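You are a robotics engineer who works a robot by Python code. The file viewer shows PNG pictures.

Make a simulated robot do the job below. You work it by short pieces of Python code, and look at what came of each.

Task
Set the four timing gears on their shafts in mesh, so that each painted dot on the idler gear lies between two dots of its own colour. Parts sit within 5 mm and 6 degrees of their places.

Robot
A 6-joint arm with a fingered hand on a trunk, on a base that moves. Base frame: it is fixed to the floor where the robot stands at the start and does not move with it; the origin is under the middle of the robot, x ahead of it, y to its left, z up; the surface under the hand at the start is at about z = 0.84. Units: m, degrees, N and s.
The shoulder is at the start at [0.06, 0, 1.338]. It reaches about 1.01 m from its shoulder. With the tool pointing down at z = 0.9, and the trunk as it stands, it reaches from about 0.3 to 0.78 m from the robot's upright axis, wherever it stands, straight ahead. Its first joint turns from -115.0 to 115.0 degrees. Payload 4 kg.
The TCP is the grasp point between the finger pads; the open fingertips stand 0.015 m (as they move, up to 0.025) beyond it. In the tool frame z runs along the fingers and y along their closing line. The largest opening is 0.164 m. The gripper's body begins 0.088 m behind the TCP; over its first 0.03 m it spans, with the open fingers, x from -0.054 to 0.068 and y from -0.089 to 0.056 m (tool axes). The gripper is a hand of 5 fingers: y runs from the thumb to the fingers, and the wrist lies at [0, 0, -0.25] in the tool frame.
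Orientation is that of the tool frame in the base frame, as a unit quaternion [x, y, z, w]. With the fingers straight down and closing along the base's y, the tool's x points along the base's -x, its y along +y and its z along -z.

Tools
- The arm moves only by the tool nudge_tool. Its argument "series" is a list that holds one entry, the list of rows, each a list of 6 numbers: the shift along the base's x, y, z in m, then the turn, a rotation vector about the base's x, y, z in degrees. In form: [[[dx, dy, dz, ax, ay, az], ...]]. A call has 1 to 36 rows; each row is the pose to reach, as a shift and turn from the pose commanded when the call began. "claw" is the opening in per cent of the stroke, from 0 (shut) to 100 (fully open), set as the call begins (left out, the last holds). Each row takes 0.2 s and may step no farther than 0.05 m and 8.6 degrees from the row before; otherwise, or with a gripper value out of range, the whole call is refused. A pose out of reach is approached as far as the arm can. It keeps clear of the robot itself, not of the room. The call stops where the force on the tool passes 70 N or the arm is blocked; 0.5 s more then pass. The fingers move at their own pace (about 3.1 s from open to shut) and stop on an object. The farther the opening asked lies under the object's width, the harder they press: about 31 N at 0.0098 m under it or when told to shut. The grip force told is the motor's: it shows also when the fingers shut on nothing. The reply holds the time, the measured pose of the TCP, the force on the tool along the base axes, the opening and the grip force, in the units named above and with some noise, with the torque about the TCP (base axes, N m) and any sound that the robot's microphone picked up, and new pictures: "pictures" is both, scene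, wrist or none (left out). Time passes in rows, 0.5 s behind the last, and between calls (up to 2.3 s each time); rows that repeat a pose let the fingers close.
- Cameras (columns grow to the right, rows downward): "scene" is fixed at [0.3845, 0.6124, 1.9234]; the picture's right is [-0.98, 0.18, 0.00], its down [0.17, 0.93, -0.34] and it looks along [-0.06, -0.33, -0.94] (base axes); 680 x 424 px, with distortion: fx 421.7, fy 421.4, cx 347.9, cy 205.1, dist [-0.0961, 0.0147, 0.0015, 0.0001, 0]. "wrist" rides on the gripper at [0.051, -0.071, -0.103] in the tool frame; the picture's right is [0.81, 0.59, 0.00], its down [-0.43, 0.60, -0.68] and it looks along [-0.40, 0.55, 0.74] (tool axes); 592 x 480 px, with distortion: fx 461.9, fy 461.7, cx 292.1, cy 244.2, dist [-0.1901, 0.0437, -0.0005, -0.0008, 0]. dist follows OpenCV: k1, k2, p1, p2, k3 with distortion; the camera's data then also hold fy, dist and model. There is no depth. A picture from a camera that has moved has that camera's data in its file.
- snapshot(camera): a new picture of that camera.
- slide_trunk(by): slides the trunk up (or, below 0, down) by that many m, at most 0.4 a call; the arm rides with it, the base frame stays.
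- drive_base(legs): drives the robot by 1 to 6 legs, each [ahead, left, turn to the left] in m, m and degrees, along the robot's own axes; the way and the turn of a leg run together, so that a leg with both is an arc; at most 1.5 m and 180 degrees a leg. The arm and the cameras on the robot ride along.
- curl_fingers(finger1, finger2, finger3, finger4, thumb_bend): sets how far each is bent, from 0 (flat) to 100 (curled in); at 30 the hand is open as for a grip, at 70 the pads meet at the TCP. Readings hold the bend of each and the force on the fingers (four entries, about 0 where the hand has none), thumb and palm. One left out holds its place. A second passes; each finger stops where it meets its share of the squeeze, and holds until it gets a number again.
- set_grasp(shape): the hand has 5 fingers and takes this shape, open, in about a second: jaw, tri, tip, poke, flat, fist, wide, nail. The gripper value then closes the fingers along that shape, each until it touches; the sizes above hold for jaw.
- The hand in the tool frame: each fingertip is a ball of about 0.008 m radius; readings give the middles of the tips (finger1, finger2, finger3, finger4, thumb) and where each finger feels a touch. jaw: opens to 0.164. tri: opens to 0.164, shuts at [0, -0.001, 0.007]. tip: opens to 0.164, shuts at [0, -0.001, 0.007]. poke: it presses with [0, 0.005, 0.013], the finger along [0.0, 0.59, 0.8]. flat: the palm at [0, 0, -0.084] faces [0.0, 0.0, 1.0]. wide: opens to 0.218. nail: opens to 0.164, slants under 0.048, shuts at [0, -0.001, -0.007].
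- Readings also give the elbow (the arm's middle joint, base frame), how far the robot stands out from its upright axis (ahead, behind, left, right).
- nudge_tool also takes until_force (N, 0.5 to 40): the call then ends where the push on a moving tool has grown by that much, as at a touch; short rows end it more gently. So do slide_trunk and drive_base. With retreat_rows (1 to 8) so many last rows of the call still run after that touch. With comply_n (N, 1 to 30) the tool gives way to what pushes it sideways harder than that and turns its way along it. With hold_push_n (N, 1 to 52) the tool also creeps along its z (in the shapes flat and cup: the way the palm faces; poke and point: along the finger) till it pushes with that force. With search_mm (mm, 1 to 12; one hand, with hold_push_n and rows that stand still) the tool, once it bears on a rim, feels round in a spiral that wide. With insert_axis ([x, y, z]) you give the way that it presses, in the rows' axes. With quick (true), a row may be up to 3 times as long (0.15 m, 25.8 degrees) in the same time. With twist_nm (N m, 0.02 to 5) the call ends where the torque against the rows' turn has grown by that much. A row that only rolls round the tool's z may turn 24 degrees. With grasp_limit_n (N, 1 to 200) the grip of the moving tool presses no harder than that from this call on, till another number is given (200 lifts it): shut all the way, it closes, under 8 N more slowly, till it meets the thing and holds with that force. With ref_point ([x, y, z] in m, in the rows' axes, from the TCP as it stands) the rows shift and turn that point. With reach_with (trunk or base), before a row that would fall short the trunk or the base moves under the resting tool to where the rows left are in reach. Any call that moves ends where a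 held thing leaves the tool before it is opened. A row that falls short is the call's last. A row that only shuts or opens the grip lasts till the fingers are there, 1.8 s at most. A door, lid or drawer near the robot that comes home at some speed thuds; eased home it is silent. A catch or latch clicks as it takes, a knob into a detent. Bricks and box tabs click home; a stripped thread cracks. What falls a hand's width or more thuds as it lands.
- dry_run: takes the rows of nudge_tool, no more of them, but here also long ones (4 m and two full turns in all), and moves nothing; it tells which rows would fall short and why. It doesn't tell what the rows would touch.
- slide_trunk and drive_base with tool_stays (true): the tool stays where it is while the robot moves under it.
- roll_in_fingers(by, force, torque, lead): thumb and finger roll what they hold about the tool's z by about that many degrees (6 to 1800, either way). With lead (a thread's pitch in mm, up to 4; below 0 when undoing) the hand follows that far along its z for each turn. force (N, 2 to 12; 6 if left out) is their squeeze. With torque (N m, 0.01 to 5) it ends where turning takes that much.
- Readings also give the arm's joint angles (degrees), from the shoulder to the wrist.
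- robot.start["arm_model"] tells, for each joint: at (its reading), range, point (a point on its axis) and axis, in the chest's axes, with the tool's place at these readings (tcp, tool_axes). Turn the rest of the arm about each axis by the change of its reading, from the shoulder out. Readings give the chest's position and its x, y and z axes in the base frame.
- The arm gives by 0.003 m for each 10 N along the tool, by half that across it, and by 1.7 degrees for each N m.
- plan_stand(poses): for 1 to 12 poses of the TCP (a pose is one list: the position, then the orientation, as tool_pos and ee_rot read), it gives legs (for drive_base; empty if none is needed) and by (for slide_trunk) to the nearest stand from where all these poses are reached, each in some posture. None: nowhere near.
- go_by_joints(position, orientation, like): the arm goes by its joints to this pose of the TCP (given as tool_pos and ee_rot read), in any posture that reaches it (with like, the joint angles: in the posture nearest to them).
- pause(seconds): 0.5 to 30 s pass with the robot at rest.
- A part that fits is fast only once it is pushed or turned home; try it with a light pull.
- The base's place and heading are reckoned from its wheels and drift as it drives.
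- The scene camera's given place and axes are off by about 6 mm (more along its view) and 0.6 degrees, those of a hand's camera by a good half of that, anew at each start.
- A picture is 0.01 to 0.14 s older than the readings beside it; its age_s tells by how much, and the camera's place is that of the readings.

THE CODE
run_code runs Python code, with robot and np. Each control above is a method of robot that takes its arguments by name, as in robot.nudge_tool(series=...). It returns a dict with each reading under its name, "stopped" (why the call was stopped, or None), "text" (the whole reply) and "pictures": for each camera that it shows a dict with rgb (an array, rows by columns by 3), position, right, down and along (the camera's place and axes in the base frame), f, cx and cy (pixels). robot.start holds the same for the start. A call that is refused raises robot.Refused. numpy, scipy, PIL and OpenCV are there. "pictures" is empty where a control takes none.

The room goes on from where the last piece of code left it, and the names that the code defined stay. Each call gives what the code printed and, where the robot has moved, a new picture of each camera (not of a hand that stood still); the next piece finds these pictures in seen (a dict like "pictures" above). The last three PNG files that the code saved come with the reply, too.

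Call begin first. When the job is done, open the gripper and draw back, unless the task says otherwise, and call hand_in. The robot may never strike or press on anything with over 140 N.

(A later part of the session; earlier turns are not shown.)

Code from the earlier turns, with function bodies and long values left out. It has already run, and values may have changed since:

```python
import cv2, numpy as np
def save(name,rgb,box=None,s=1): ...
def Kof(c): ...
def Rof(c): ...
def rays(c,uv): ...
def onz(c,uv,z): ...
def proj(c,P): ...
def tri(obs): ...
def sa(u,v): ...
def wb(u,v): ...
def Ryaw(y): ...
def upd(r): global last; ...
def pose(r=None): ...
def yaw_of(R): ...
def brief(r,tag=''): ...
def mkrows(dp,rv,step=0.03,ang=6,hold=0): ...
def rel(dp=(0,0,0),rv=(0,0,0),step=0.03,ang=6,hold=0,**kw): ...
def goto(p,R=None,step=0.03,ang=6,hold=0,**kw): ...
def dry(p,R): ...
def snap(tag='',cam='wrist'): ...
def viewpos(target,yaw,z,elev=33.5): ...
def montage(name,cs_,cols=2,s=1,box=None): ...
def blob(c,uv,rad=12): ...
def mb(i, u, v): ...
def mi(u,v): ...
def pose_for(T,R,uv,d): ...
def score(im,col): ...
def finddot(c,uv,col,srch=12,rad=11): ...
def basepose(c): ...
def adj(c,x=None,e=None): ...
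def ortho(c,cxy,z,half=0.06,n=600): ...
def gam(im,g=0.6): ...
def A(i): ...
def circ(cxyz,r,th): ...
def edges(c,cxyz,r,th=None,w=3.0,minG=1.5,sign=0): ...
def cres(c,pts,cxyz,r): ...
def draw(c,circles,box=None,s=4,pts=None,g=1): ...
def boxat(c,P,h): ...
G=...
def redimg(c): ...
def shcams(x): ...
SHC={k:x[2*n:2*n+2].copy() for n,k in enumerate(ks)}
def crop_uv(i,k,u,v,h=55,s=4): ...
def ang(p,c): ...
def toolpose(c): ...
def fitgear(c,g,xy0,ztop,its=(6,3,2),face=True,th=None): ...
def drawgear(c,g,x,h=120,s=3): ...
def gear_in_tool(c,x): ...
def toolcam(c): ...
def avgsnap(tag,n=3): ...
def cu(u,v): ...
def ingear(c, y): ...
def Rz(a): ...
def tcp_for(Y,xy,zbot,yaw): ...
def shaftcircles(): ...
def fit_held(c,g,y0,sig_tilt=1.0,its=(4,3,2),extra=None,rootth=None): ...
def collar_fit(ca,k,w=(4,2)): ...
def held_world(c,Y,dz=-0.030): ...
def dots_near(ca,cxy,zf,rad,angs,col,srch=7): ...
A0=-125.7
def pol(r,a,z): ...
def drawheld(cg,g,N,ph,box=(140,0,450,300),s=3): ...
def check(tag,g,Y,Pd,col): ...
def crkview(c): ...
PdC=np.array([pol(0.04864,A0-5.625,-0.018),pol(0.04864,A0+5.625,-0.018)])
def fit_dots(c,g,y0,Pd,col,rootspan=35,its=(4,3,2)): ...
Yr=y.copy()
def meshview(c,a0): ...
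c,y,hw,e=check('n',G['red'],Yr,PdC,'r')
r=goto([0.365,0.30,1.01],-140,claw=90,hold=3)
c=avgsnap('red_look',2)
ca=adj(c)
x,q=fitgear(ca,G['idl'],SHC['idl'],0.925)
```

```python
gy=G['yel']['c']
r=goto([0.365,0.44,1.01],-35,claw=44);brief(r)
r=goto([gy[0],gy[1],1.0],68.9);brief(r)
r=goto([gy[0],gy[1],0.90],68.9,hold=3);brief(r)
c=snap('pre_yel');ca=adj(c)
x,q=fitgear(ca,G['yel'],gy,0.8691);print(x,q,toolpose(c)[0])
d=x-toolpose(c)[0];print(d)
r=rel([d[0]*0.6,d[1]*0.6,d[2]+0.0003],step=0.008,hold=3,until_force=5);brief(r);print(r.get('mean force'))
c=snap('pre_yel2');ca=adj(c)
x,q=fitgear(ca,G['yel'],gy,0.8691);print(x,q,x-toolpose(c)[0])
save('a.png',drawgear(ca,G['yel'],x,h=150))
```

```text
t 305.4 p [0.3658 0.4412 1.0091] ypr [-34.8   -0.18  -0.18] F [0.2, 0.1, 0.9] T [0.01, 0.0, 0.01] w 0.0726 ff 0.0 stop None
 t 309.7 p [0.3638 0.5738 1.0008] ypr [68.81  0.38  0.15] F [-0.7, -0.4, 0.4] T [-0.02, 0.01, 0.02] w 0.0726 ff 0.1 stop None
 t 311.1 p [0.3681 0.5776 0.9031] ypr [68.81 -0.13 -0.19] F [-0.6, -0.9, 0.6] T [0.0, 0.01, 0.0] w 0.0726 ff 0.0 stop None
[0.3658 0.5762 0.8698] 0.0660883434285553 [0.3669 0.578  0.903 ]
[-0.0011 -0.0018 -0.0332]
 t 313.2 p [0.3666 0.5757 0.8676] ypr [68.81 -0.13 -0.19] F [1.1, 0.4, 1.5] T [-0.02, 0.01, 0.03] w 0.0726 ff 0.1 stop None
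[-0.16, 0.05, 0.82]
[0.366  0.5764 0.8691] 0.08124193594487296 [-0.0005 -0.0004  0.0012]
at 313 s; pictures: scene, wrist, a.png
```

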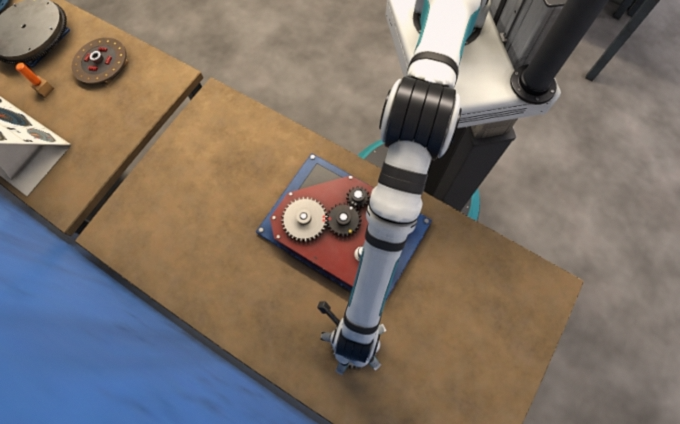

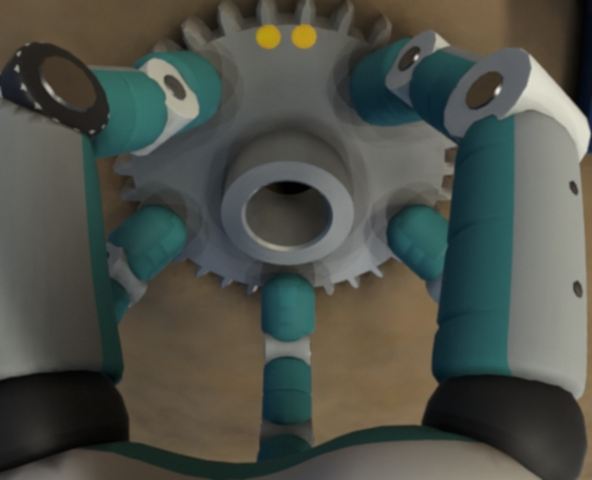

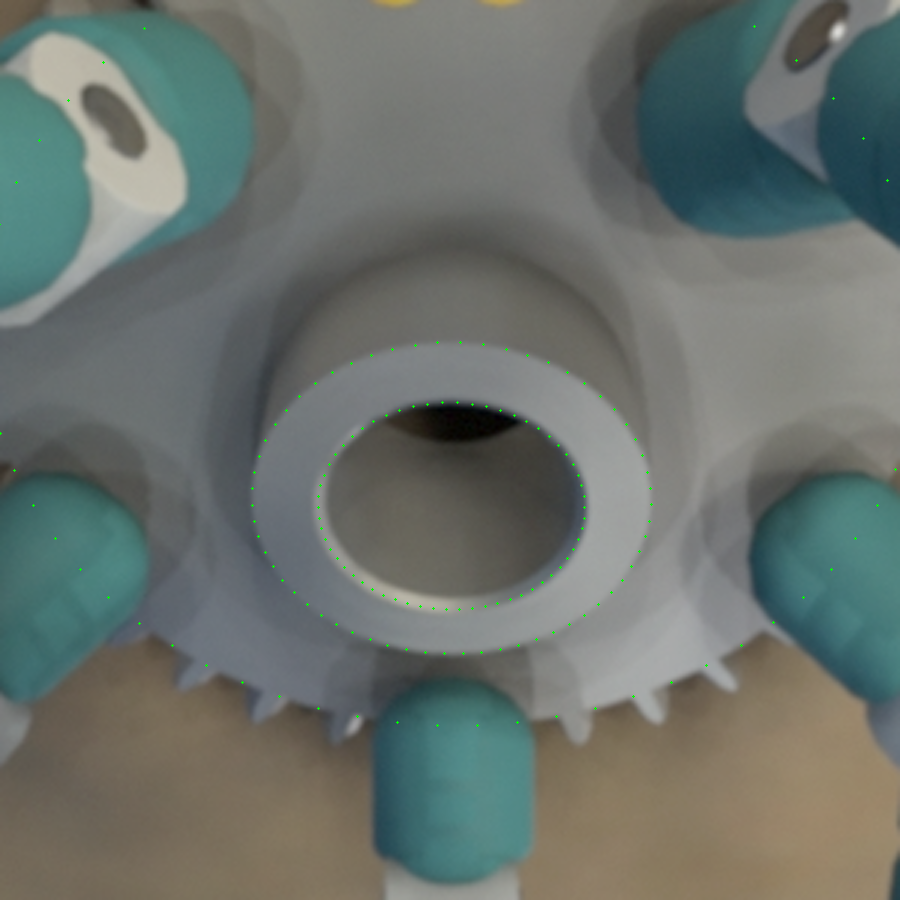

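```python
r=rel([-0.0002,-0.0002,0.0007],step=0.001,hold=3);brief(r);print(r['mean force'])
r=rel(hold=16,claw=0,grasp_limit_n=30);brief(r);print(r['fingertips'],r['finger forces'])
r=rel([0,0,0.03],step=0.005,hold=6);brief(r);print(r['mean force'],r['fingertips'],r['finger forces'])
c=avgsnap('lift_yel',2)
y,cg=fit_dots(c,G['yel'],np.r_[0.000,0.0,0.001,0,0,0],PdC,'y',its=(7,4,2));print(y[:3]*1000,np.degrees(y[3:]))
Yy=y.copy();save('a.png',drawheld(cg,G['yel'],32,5.625,box=(100,0,480,320)))
```

```text
t 314.2 p [0.3649 0.5772 0.8684] ypr [68.81 -0.06 -0.09] F [-0.3, 0.3, 0.7] T [0.02, -0.01, -0.06] w 0.0721 ff 0.0 stop None
[0.0, 0.02, 1.06]
 t 319.7 p [0.3656 0.5769 0.8666] ypr [68.97 -0.22 -0.12] F [0.1, 0.7, -0.2] T [0.04, 0.01, 0.06] w 0.0382 ff 30.3 stop None
[[0.0231, -0.0072, 0.0047], [0.0142, 0.0184, 0.0055], [-0.0133, 0.0201, 0.0053], [-0.0225, -0.0083, 0.0064], [-0.0004, -0.0243, 0.0052]] [25.8, 24.7, 25.3, 28.8, 25.1, 0.1]
 t 322.2 p [0.3668 0.5755 0.8985] ypr [68.81 -0.13 -0.19] F [0.5, 1.1, -8.5] T [0.03, 0.0, 0.02] w 0.0385 ff 30.6 stop None
[-0.07, -0.07, -8.58] [[0.0231, -0.0072, 0.0047], [0.0142, 0.0184, 0.0055], [-0.0133, 0.0201, 0.0053], [-0.0227, -0.0069, 0.006], [-0.0004, -0.0243, 0.0052]] [26.2, 24.1, 24.9, 28.7, 24.6, 0.1]
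[-0.2968 -0.5533  1.4941] [ 0.2369  0.1666 -0.5532]
at 322 s; pictures: scene, wrist, a.png
```

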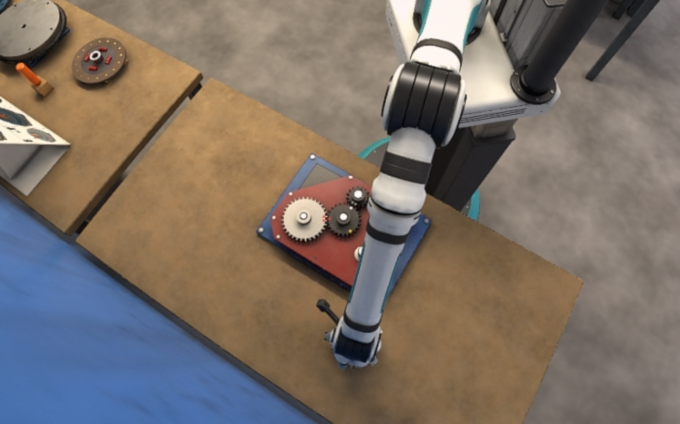

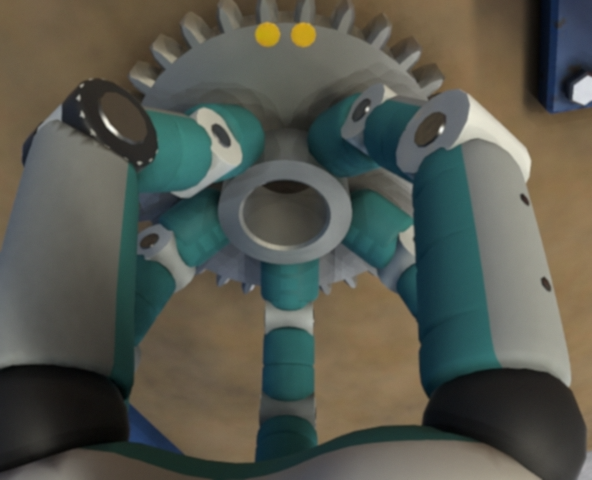

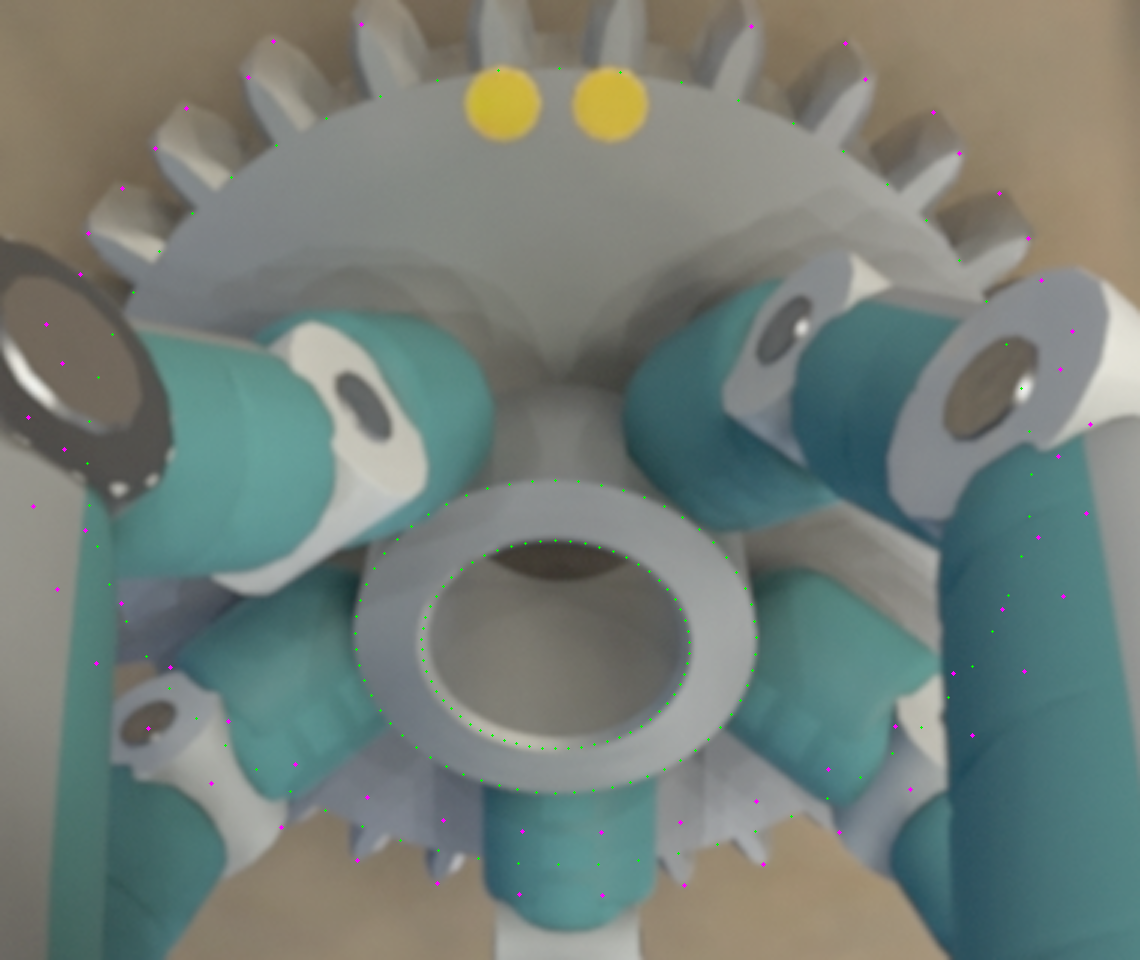

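```python
tgtY=-71.7
yawY=tgtY-A0-np.degrees(Yy[5]);print(yawY)
r=goto([0.366,0.572,1.01],68.8);brief(r)
pt=tcp_for(Yy,SHC['yel'],0.9265+0.03,yawY);print(pt)
r=goto(pt+[0,0,0.02],yawY,hold=2,step=0.02,ang=4);brief(r)
r=goto(pt,yawY,step=0.01,hold=3);brief(r)
c,y,hw,e=check('n',G['yel'],Yy,PdC,'y');d=SHC['yel']-hw[:2];print(d);Yy=y.copy()
r=rel([d[0]*0.6,d[1]*0.6,0.933-hw[2]],[0,0,tgtY-A0-e[0]],step=0.008,hold=3);brief(r)
c,y,hw,e=check('n',G['yel'],Yy,PdC,'y');d=SHC['yel']-hw[:2];print(d)
r=rel([d[0]*0.5,d[1]*0.5,0.929-hw[2]],step=0.001,hold=3,until_force=5);brief(r)
c,y,hw,e=check('n',G['yel'],Yy,PdC,'y');d=SHC['yel']-hw[:2];print(d)
```

```text
54.553160537563194
 t 323.6 p [0.365  0.572  1.0108] ypr [68.81 -0.13 -0.19] F [-0.8, -0.8, -8.4] T [-0.01, -0.03, -0.05] w 0.0385 ff 29.6 stop None
[0.3073 0.3764 0.985 ]
 t 327.5 p [0.3074 0.3772 1.004 ] ypr [55.13 -0.05 -0.1 ] F [-0.2, -0.1, -8.4] T [-0.01, 0.02, -0.03] w 0.0385 ff 30.4 stop None
 t 329.0 p [0.3077 0.3761 0.9835] ypr [54.   -0.1   0.31] F [0.3, 0.3, -8.5] T [-0.05, 0.02, 0.0] w 0.0385 ff 30.3 stop None
n in hand [-0.1106 -0.6435  1.4002] [ 0.238   0.2357 -0.7522] bottom [307.756  376.7847 955.1193] dotdir -72.47890940586024 tilt [0.2322 0.2374]
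[-0.0003 -0.0009]
 t 330.7 p [0.3078 0.3769 0.9631] ypr [55.03  0.1  -0.05] F [-0.5, 0.3, -8.3] T [0.03, 0.0, 0.02] w 0.0385 ff 30.0 stop None
n in hand [-0.112  -0.6314  1.4074] [ 0.1393  0.1931 -0.7832] bottom [307.3903 377.1019 934.3366] dotdir -71.42594403759254 tilt [ 0.2885 -0.0882]
[ 0.     -0.0013]
 t 333.0 p [0.3078 0.3761 0.9586] ypr [55.03  0.1  -0.05] F [0.3, 0.0, -9.0] T [-0.01, -0.02, 0.01] w 0.0381 ff 30.4 stop None
n in hand [-0.198  -0.7157  1.39  ] [ 0.2484  0.1118 -0.4544] bottom [307.524  375.6472 930.2125] dotdir -71.13574701889236 tilt [0.3825 0.0529]
[-0.0001  0.0002]
at 333 s; pictures: scene, wrist
```

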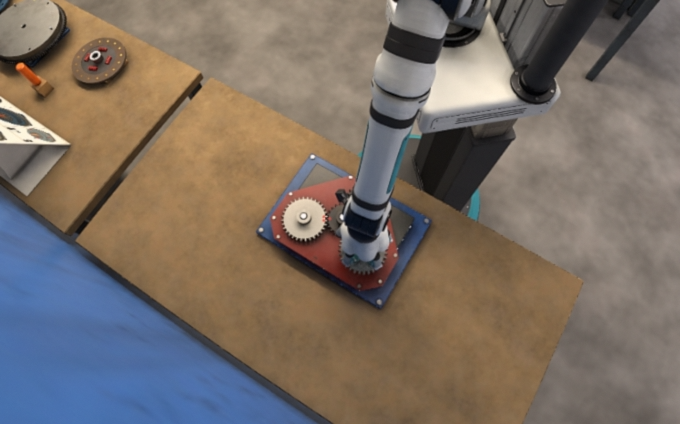

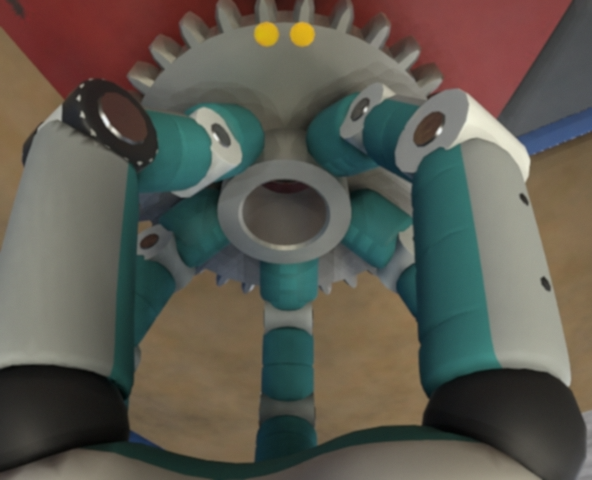

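```python
for i in range(3):
    r=rel([0,0,-0.0065],[0,0,-0.4 if i==0 else 0],step=0.0012,hold=4,until_force=7);brief(r);print(r.get('mean force'))
    if r['stopped']: break
c,y,hw,e=check('n',G['yel'],Yy,PdC,'y');print(SHC['yel']-hw[:2])
save('b.png',meshview(c,107.1))
```

```text
t 335.5 p [0.3084 0.3758 0.9516] ypr [54.67  0.21  0.41] F [-1.7, 2.7, -6.7] T [0.08, 0.0, 0.04] w 0.0381 ff 30.5 stop None
[-1.06, 2.44, -5.77]
 t 338.0 p [0.3084 0.3764 0.9453] ypr [54.67  0.16  0.31] F [-0.6, 1.0, -9.1] T [0.0, 0.04, -0.01] w 0.0381 ff 30.1 stop None
[-1.59, 0.8, -8.5]
 t 340.5 p [0.3071 0.3765 0.9378] ypr [54.67  0.11  0.2 ] F [-0.5, -0.5, -8.8] T [-0.03, 0.01, 0.01] w 0.0385 ff 30.4 stop None
[0.23, -0.01, -8.66]
n in hand [-0.1969 -0.5536  1.2362] [ 0.0049 -0.0433 -1.0509] bottom [306.9596 376.0765 908.9106] dotdir -72.04858636704043 tilt [0.0424 0.3258]
[ 0.0005 -0.0002]
at 340 s; pictures: scene, wrist, b.png
```

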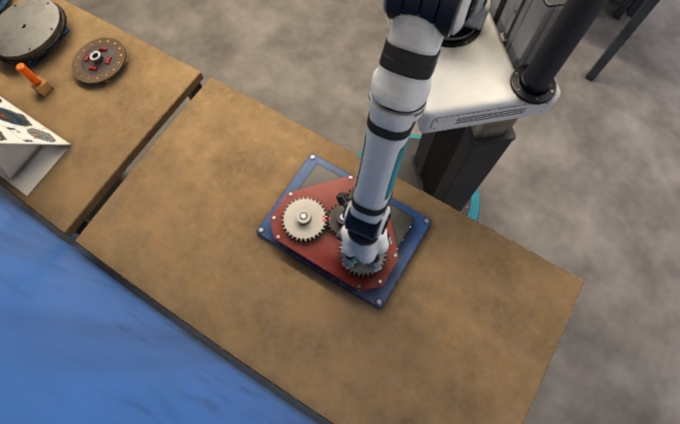

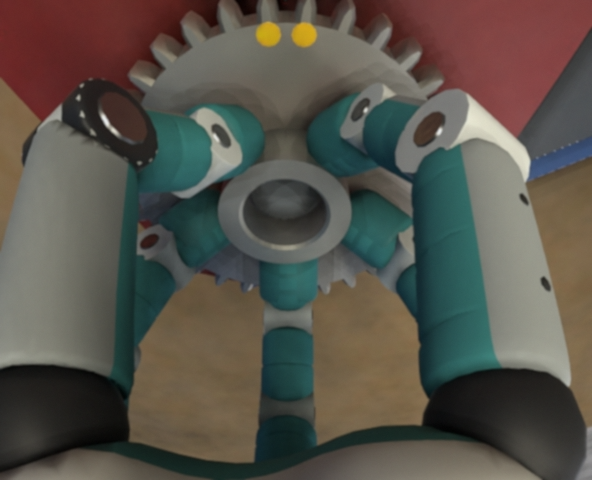

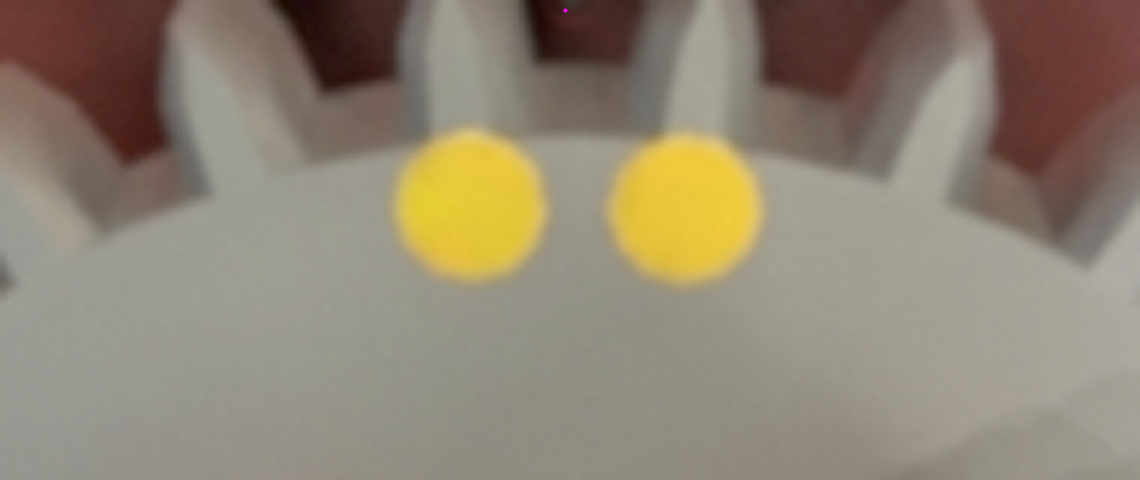

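```python
r=rel([0,0,-0.005],[0,0,0.3],step=0.001,hold=4,until_force=7);brief(r);print(r.get('mean force'))
if not r['stopped']:
    r=rel([0,0,-0.006],step=0.001,hold=4,until_force=7);brief(r);print(r.get('mean force'))
if not r['stopped']:
    r=rel([0,0,-0.008],step=0.0006,hold=4,until_force=10);brief(r);print(r.get('mean force'))
r=upd(robot.pause(seconds=1));brief(r)
c,y,hw,e=check('n',G['yel'],Yy,PdC,'y');print(SHC['yel']-hw[:2])
save('b.png',meshview(c,107.1))
```

```text
t 342.8 p [0.3062 0.3759 0.9333] ypr [54.67  0.21  0.41] F [1.1, 2.1, -9.4] T [-0.01, 0.0, 0.01] w 0.0385 ff 30.3 stop None
[0.38, 2.51, -8.01]
 t 345.3 p [0.3083 0.3759 0.9287] ypr [54.67  0.16  0.31] F [-0.3, 0.3, -8.1] T [0.02, -0.02, 0.0] w 0.0379 ff 30.0 stop None
[-0.7, 0.32, -8.17]
 t 348.4 p [0.3063 0.3754 0.9242] ypr [54.67  0.11  0.2 ] F [-1.1, 1.3, -6.5] T [0.05, 0.02, -0.01] w 0.0376 ff 29.9 stop stopped in row 13: the force on the tool changed by as much as was asked; the commanded pose now lies on the row's line, as far along as the tool got
None
 t 349.4 p [0.3064 0.3754 0.9242] ypr [54.67  0.11  0.2 ] F [-0.3, -0.1, -6.7] T [0.0, 0.0, 0.02] w 0.0376 ff 30.0 stop None
n in hand [-0.1786 -0.2114  1.0226] [-0.1716  0.034  -1.2686] bottom [306.446  375.4179 895.1008] dotdir -72.28757271285565 tilt [0.     0.0741]
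[0.001  0.0004]
at 349 s; pictures: scene, wrist, b.png
```

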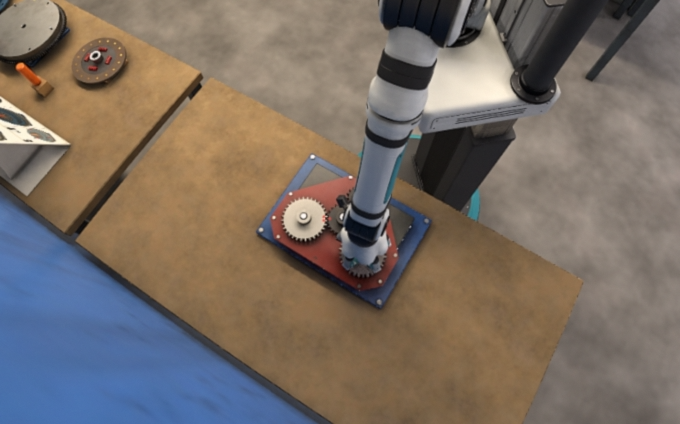

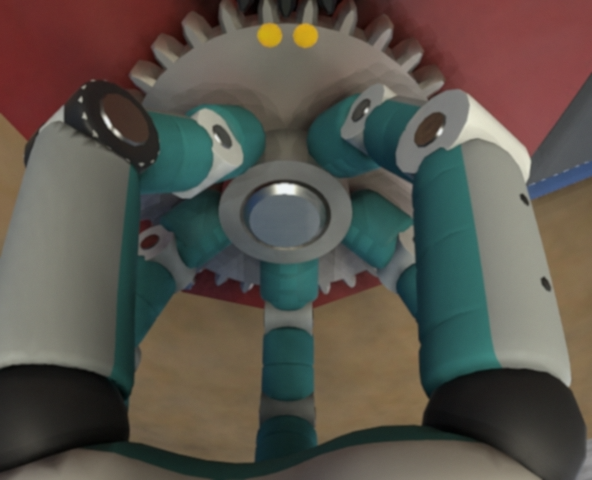

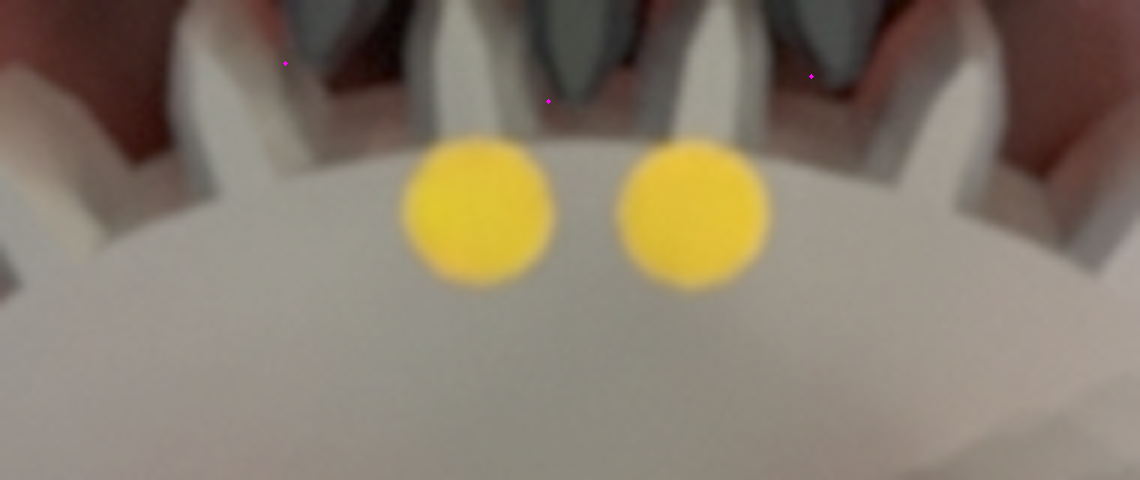

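```python
r=rel([0,0,-0.0035],step=0.0007,hold=5);brief(r);print(r.get('mean force'))
r=rel(hold=8,claw=38);brief(r);print(r['finger forces'])
r=rel([0,0,0.07],step=0.008,hold=1);brief(r)
FIN=[]
for yaw,z in [(0,1.05),(-90,1.05),(-185,1.05)]:
    p=viewpos(np.array([0.345,0.295,0.907]),yaw,z,elev=31)
    r=goto(p,yaw,claw=100,hold=3);brief(r)
    FIN.append(avgsnap('final',2))
km={'blk':'crank','idl':'idl','red':'red','yel':'yel'}
for c in FIN:
    ca=adj(c);print('view')
    for k in km:
        x,q=fitgear(ca,G[k],SHC[km[k]],0.925,its=(4,3,2))
        spec={'blk':[(0.0207,[36.5,59],'w')],'idl':[(0.03475,[-132.5],'w'),(0.03475,[-12.5],'r'),(0.03475,[107.5],'y')],'red':[(0.04864,[162.4,173.6],'r')],'yel':[(0.04864,[-77.6,-66.4],'y')]}[k]
        dd=[round(float(o[0]),1) for rr,aa,col in spec for o in dots_near(ca,x[:2],x[2]-0.018,rr,aa,col,4)]
        print(' ',k,'off mm',np.round((x[:2]-SHC[km[k]])*1000,1),'top',round(x[2],4),'q',round(q,2),dd)
montage('a.png',[gam(ortho(adj(c),(0.36,0.305),0.907,0.14,900),0.8) for c in (FIN[0],FIN[2])],2)
montage('b.png',FIN,3)
```

```text
t 351.9 p [0.3062 0.3754 0.9239] ypr [54.67  0.11  0.2 ] F [2.9, -0.7, 0.7] T [0.0, -0.03, 0.01] w 0.0376 ff 30.2 stop None
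[1.71, -0.95, 1.7]
 t 355.2 p [0.3063 0.3749 0.9246] ypr [54.67  0.15  0.05] F [-0.1, 0.3, 3.0] T [-0.13, 0.01, -0.02] w 0.0623 ff 0.0 stop None
[2.7, 0.0, 0.0, 0.0, 0.0, 0.0]
 t 357.4 p [0.3056 0.3758 0.9893] ypr [54.67  0.06  0.36] F [0.1, -0.6, -0.8] T [0.04, -0.01, 0.01] w 0.0624 ff 0.1 stop None
 t 360.1 p [0.3121 0.2455 1.0512] ypr [ 0.11  0.11 -0.11] F [0.9, -0.8, -0.4] T [-0.02, -0.02, 0.03] w 0.1642 ff 0.0 stop None
 t 364.2 p [0.2945 0.331  1.0493] ypr [-90.    -0.08  -0.24] F [-0.2, 0.3, -0.1] T [0.01, 0.0, 0.04] w 0.1642 ff 0.1 stop None
 t 368.2 p [0.3847 0.3405 1.0488] ypr [175.07  -0.11  -0.12] F [0.5, 0.0, -1.3] T [-0.01, -0.02, 0.0] w 0.1642 ff 0.0 stop None
view
  blk off mm [-0.1  0.3] top 0.925 q 0.1 [36.5, 59.1]
  idl off mm [ 0.  -0.1] top 0.9253 q 0.12 [-132.9, -12.6, 106.8]
  red off mm [-0.2  0.1] top 0.9252 q 0.21 [162.7, 174.0]
  yel off mm [-0.2 -0.7] top 0.926 q 0.18 [-77.8, -66.5]
view
  blk off mm [-0.4  0.3] top 0.925 q 0.17 [35.7, 58.4]
  idl off mm [-0.2  0. ] top 0.925 q 0.11 [-132.4, -13.1, 106.8]
  red off mm [-0.6  0.3] top 0.9253 q 0.17 [162.8, 174.1]
  yel off mm [-0.7  0.2] top 0.9266 q 0.12 [-77.8, -66.5]
view
  blk off mm [-0.4  0.7] top 0.9246 q 0.22 [36.4, 59.7]
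  idl off mm [-0.4  0.1] top 0.9244 q 0.18 [-132.9, -13.6, 107.7]
  red off mm [-0.8  0.5] top 0.9247 q 0.09 [163.1, 174.3]
  yel off mm [-0.2  0. ] top 0.9251 q 0.1 [-78.2, -66.9]
at 368 s; pictures: scene, wrist, a.png, b.png
```

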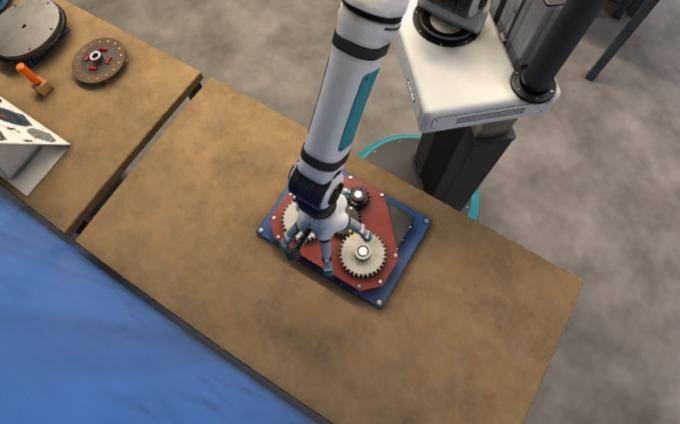

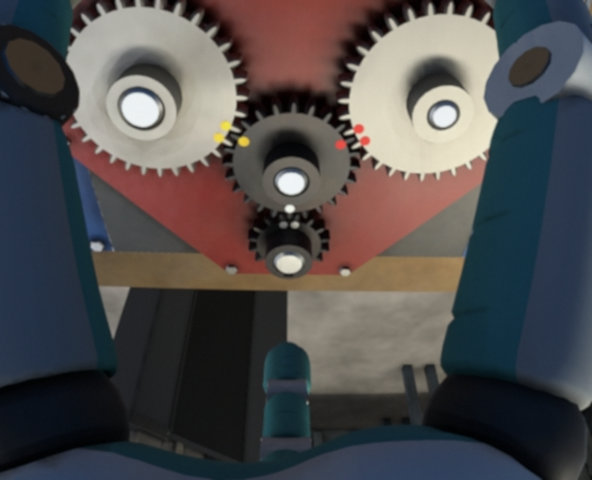

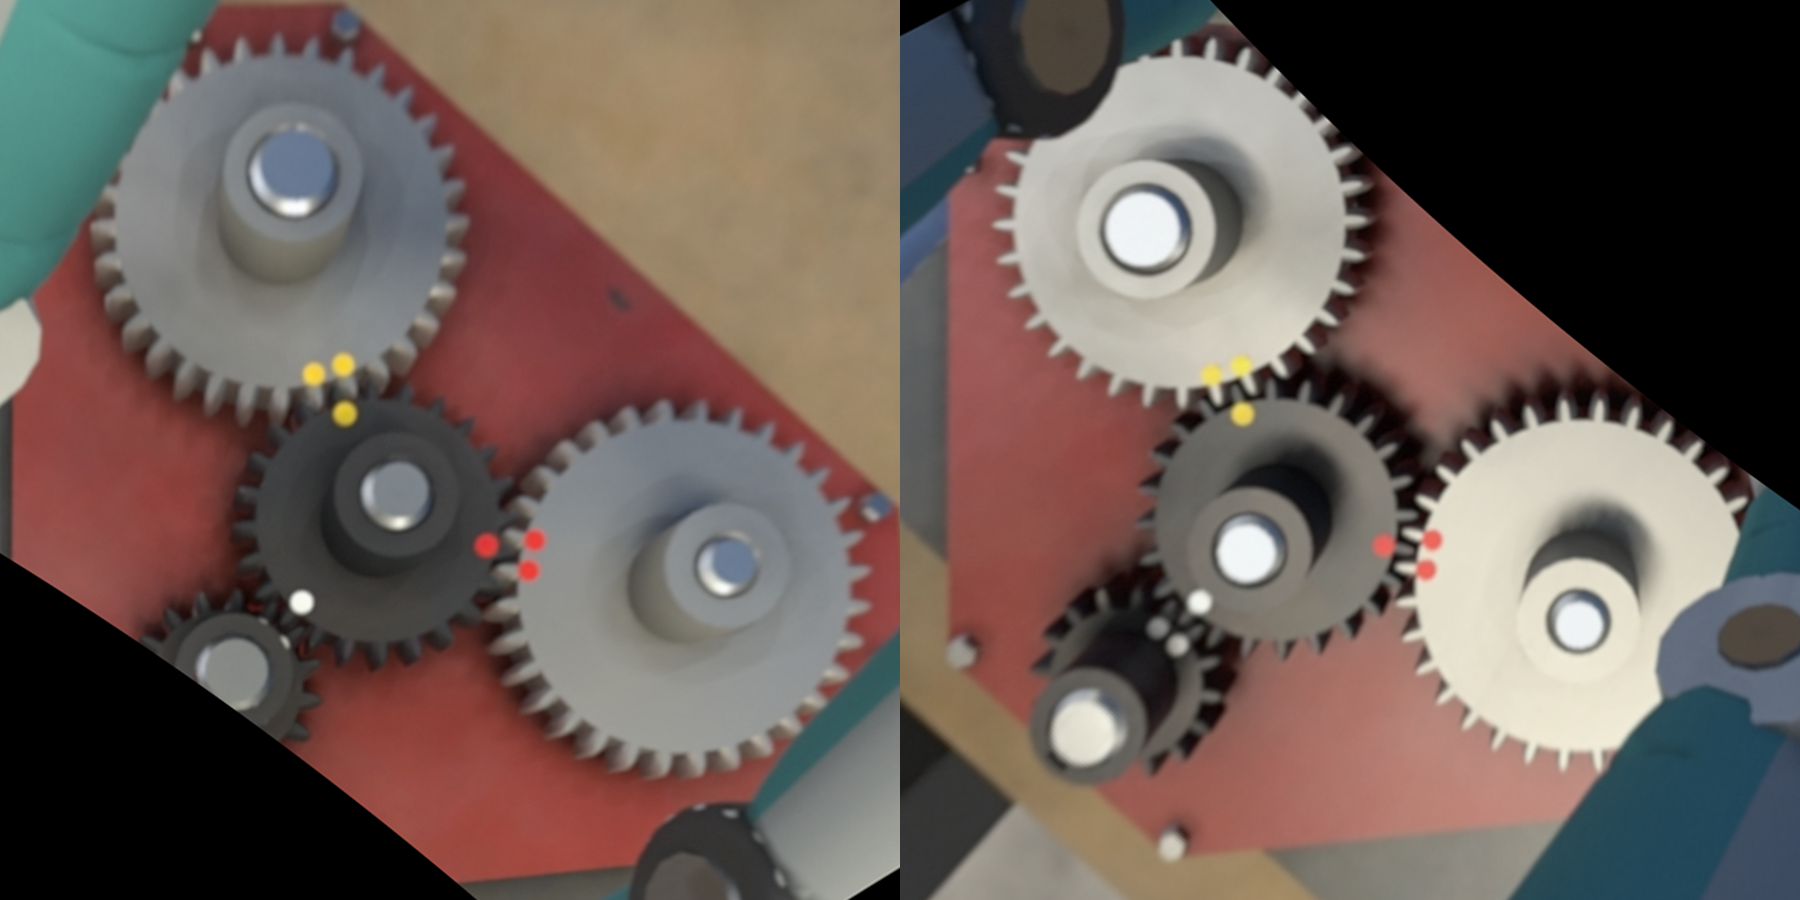

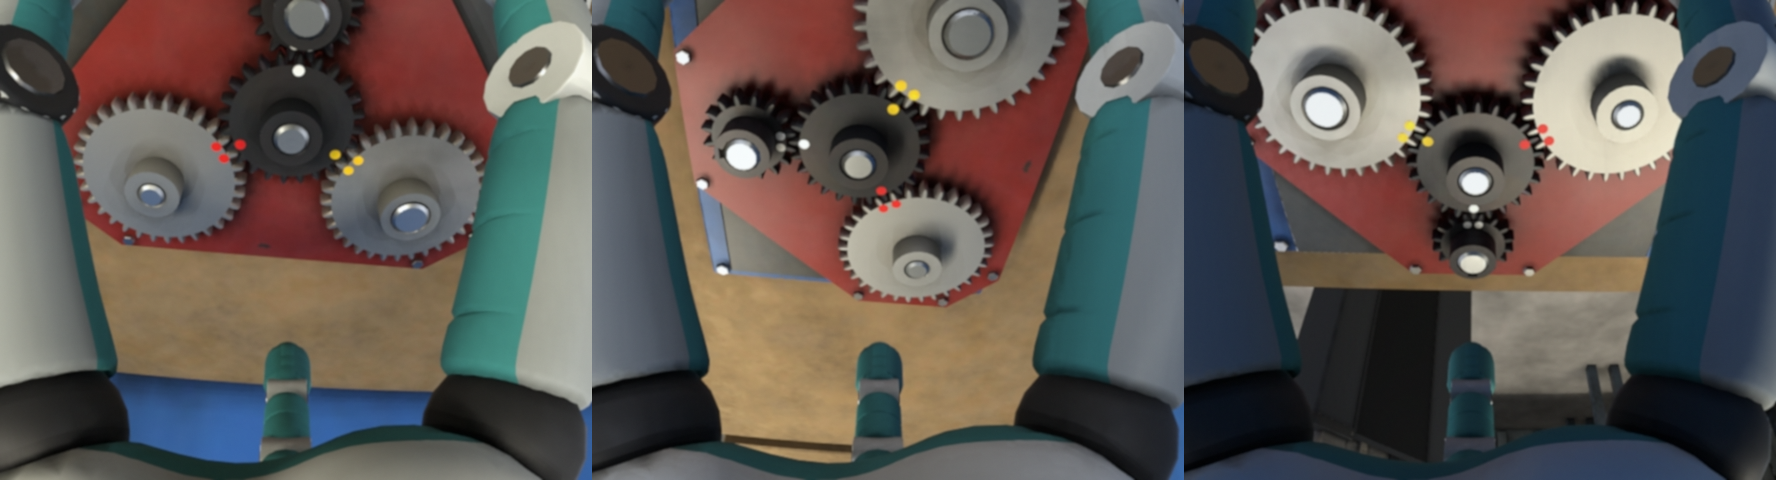

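```python
r=goto([0.43,0.28,1.12],-140);brief(r)
r=goto([0.52,-0.05,1.15],-60,hold=2);brief(r)
r=upd(robot.pause(seconds=3));brief(r)
s_=robot.snapshot(camera='scene')['pictures']['scene']['rgb']
save('a.png',s_,(245,145,445,315),6)
```

```text
t 370.3 p [0.4313 0.2791 1.1233] ypr [-140.01    0.08    0.22] F [0.0, 0.0, 0.5] T [-0.02, -0.01, 0.0] w 0.1642 ff 0.0 stop None
 t 374.1 p [ 0.5208 -0.0514  1.1494] ypr [-60.    -0.1   -0.06] F [-0.4, -0.2, 0.0] T [0.01, 0.02, -0.01] w 0.1642 ff 0.2 stop None
 t 377.1 p [ 0.5208 -0.0514  1.1494] ypr [-60.    -0.1   -0.06] F [-0.1, 0.9, -0.4] T [-0.01, 0.02, -0.01] w 0.1642 ff 0.0 stop None
at 377 s; pictures: scene, wrist, a.png
```

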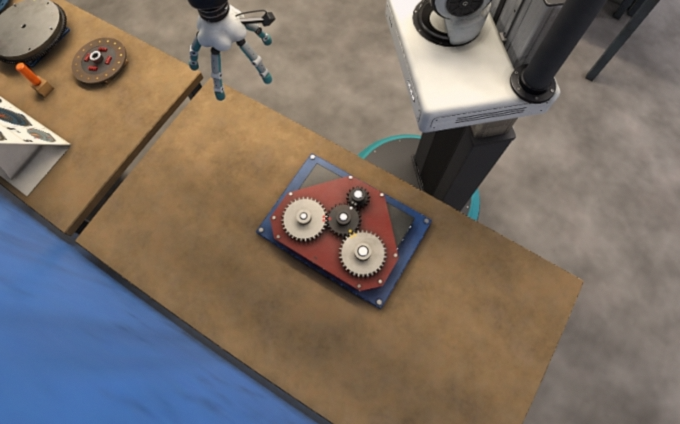

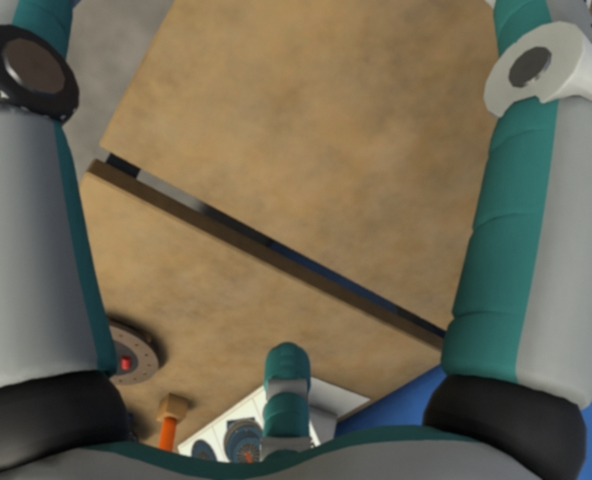

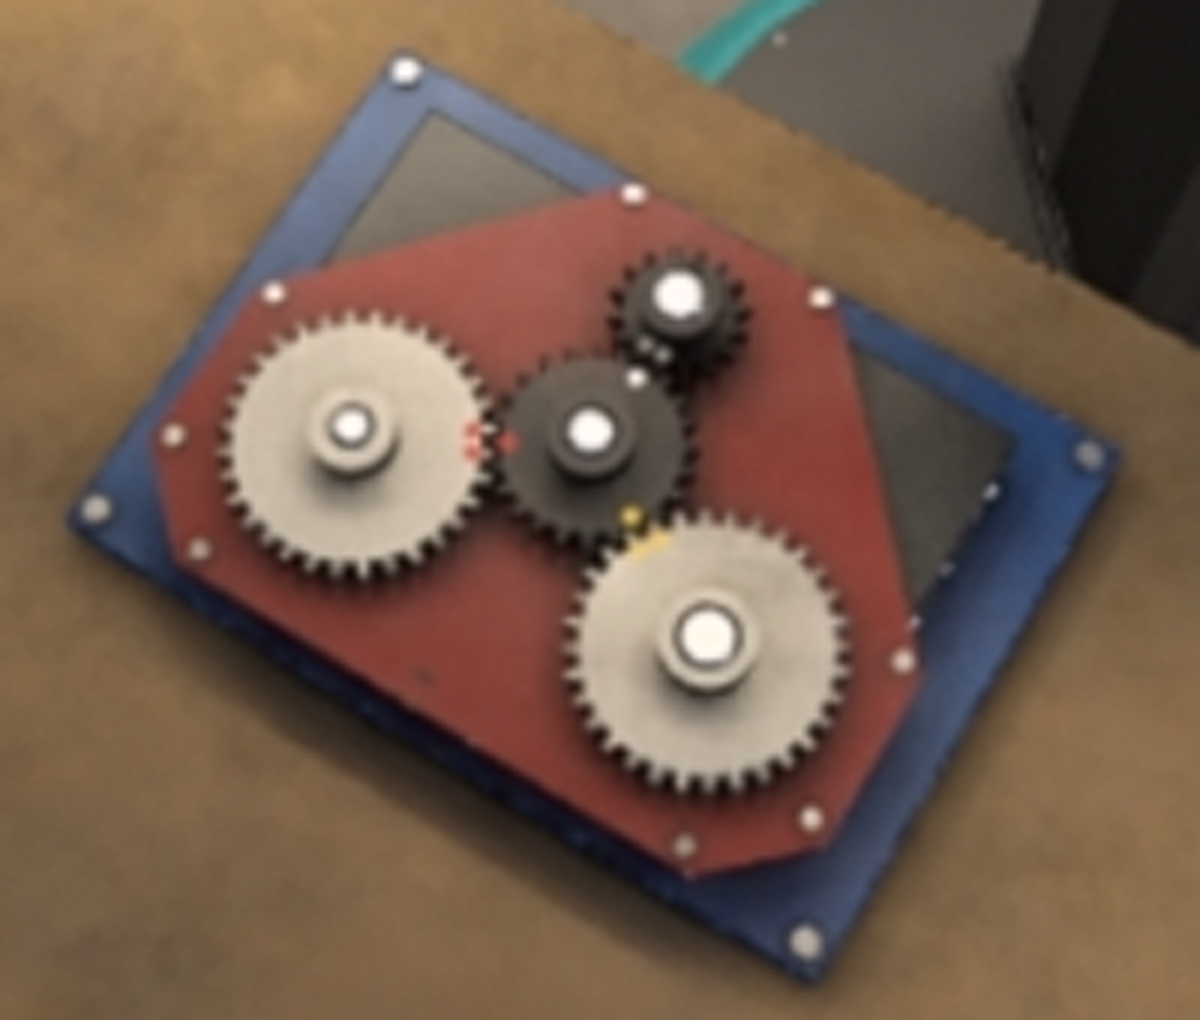

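Request:
hand_in()

```text
Handed in.
```

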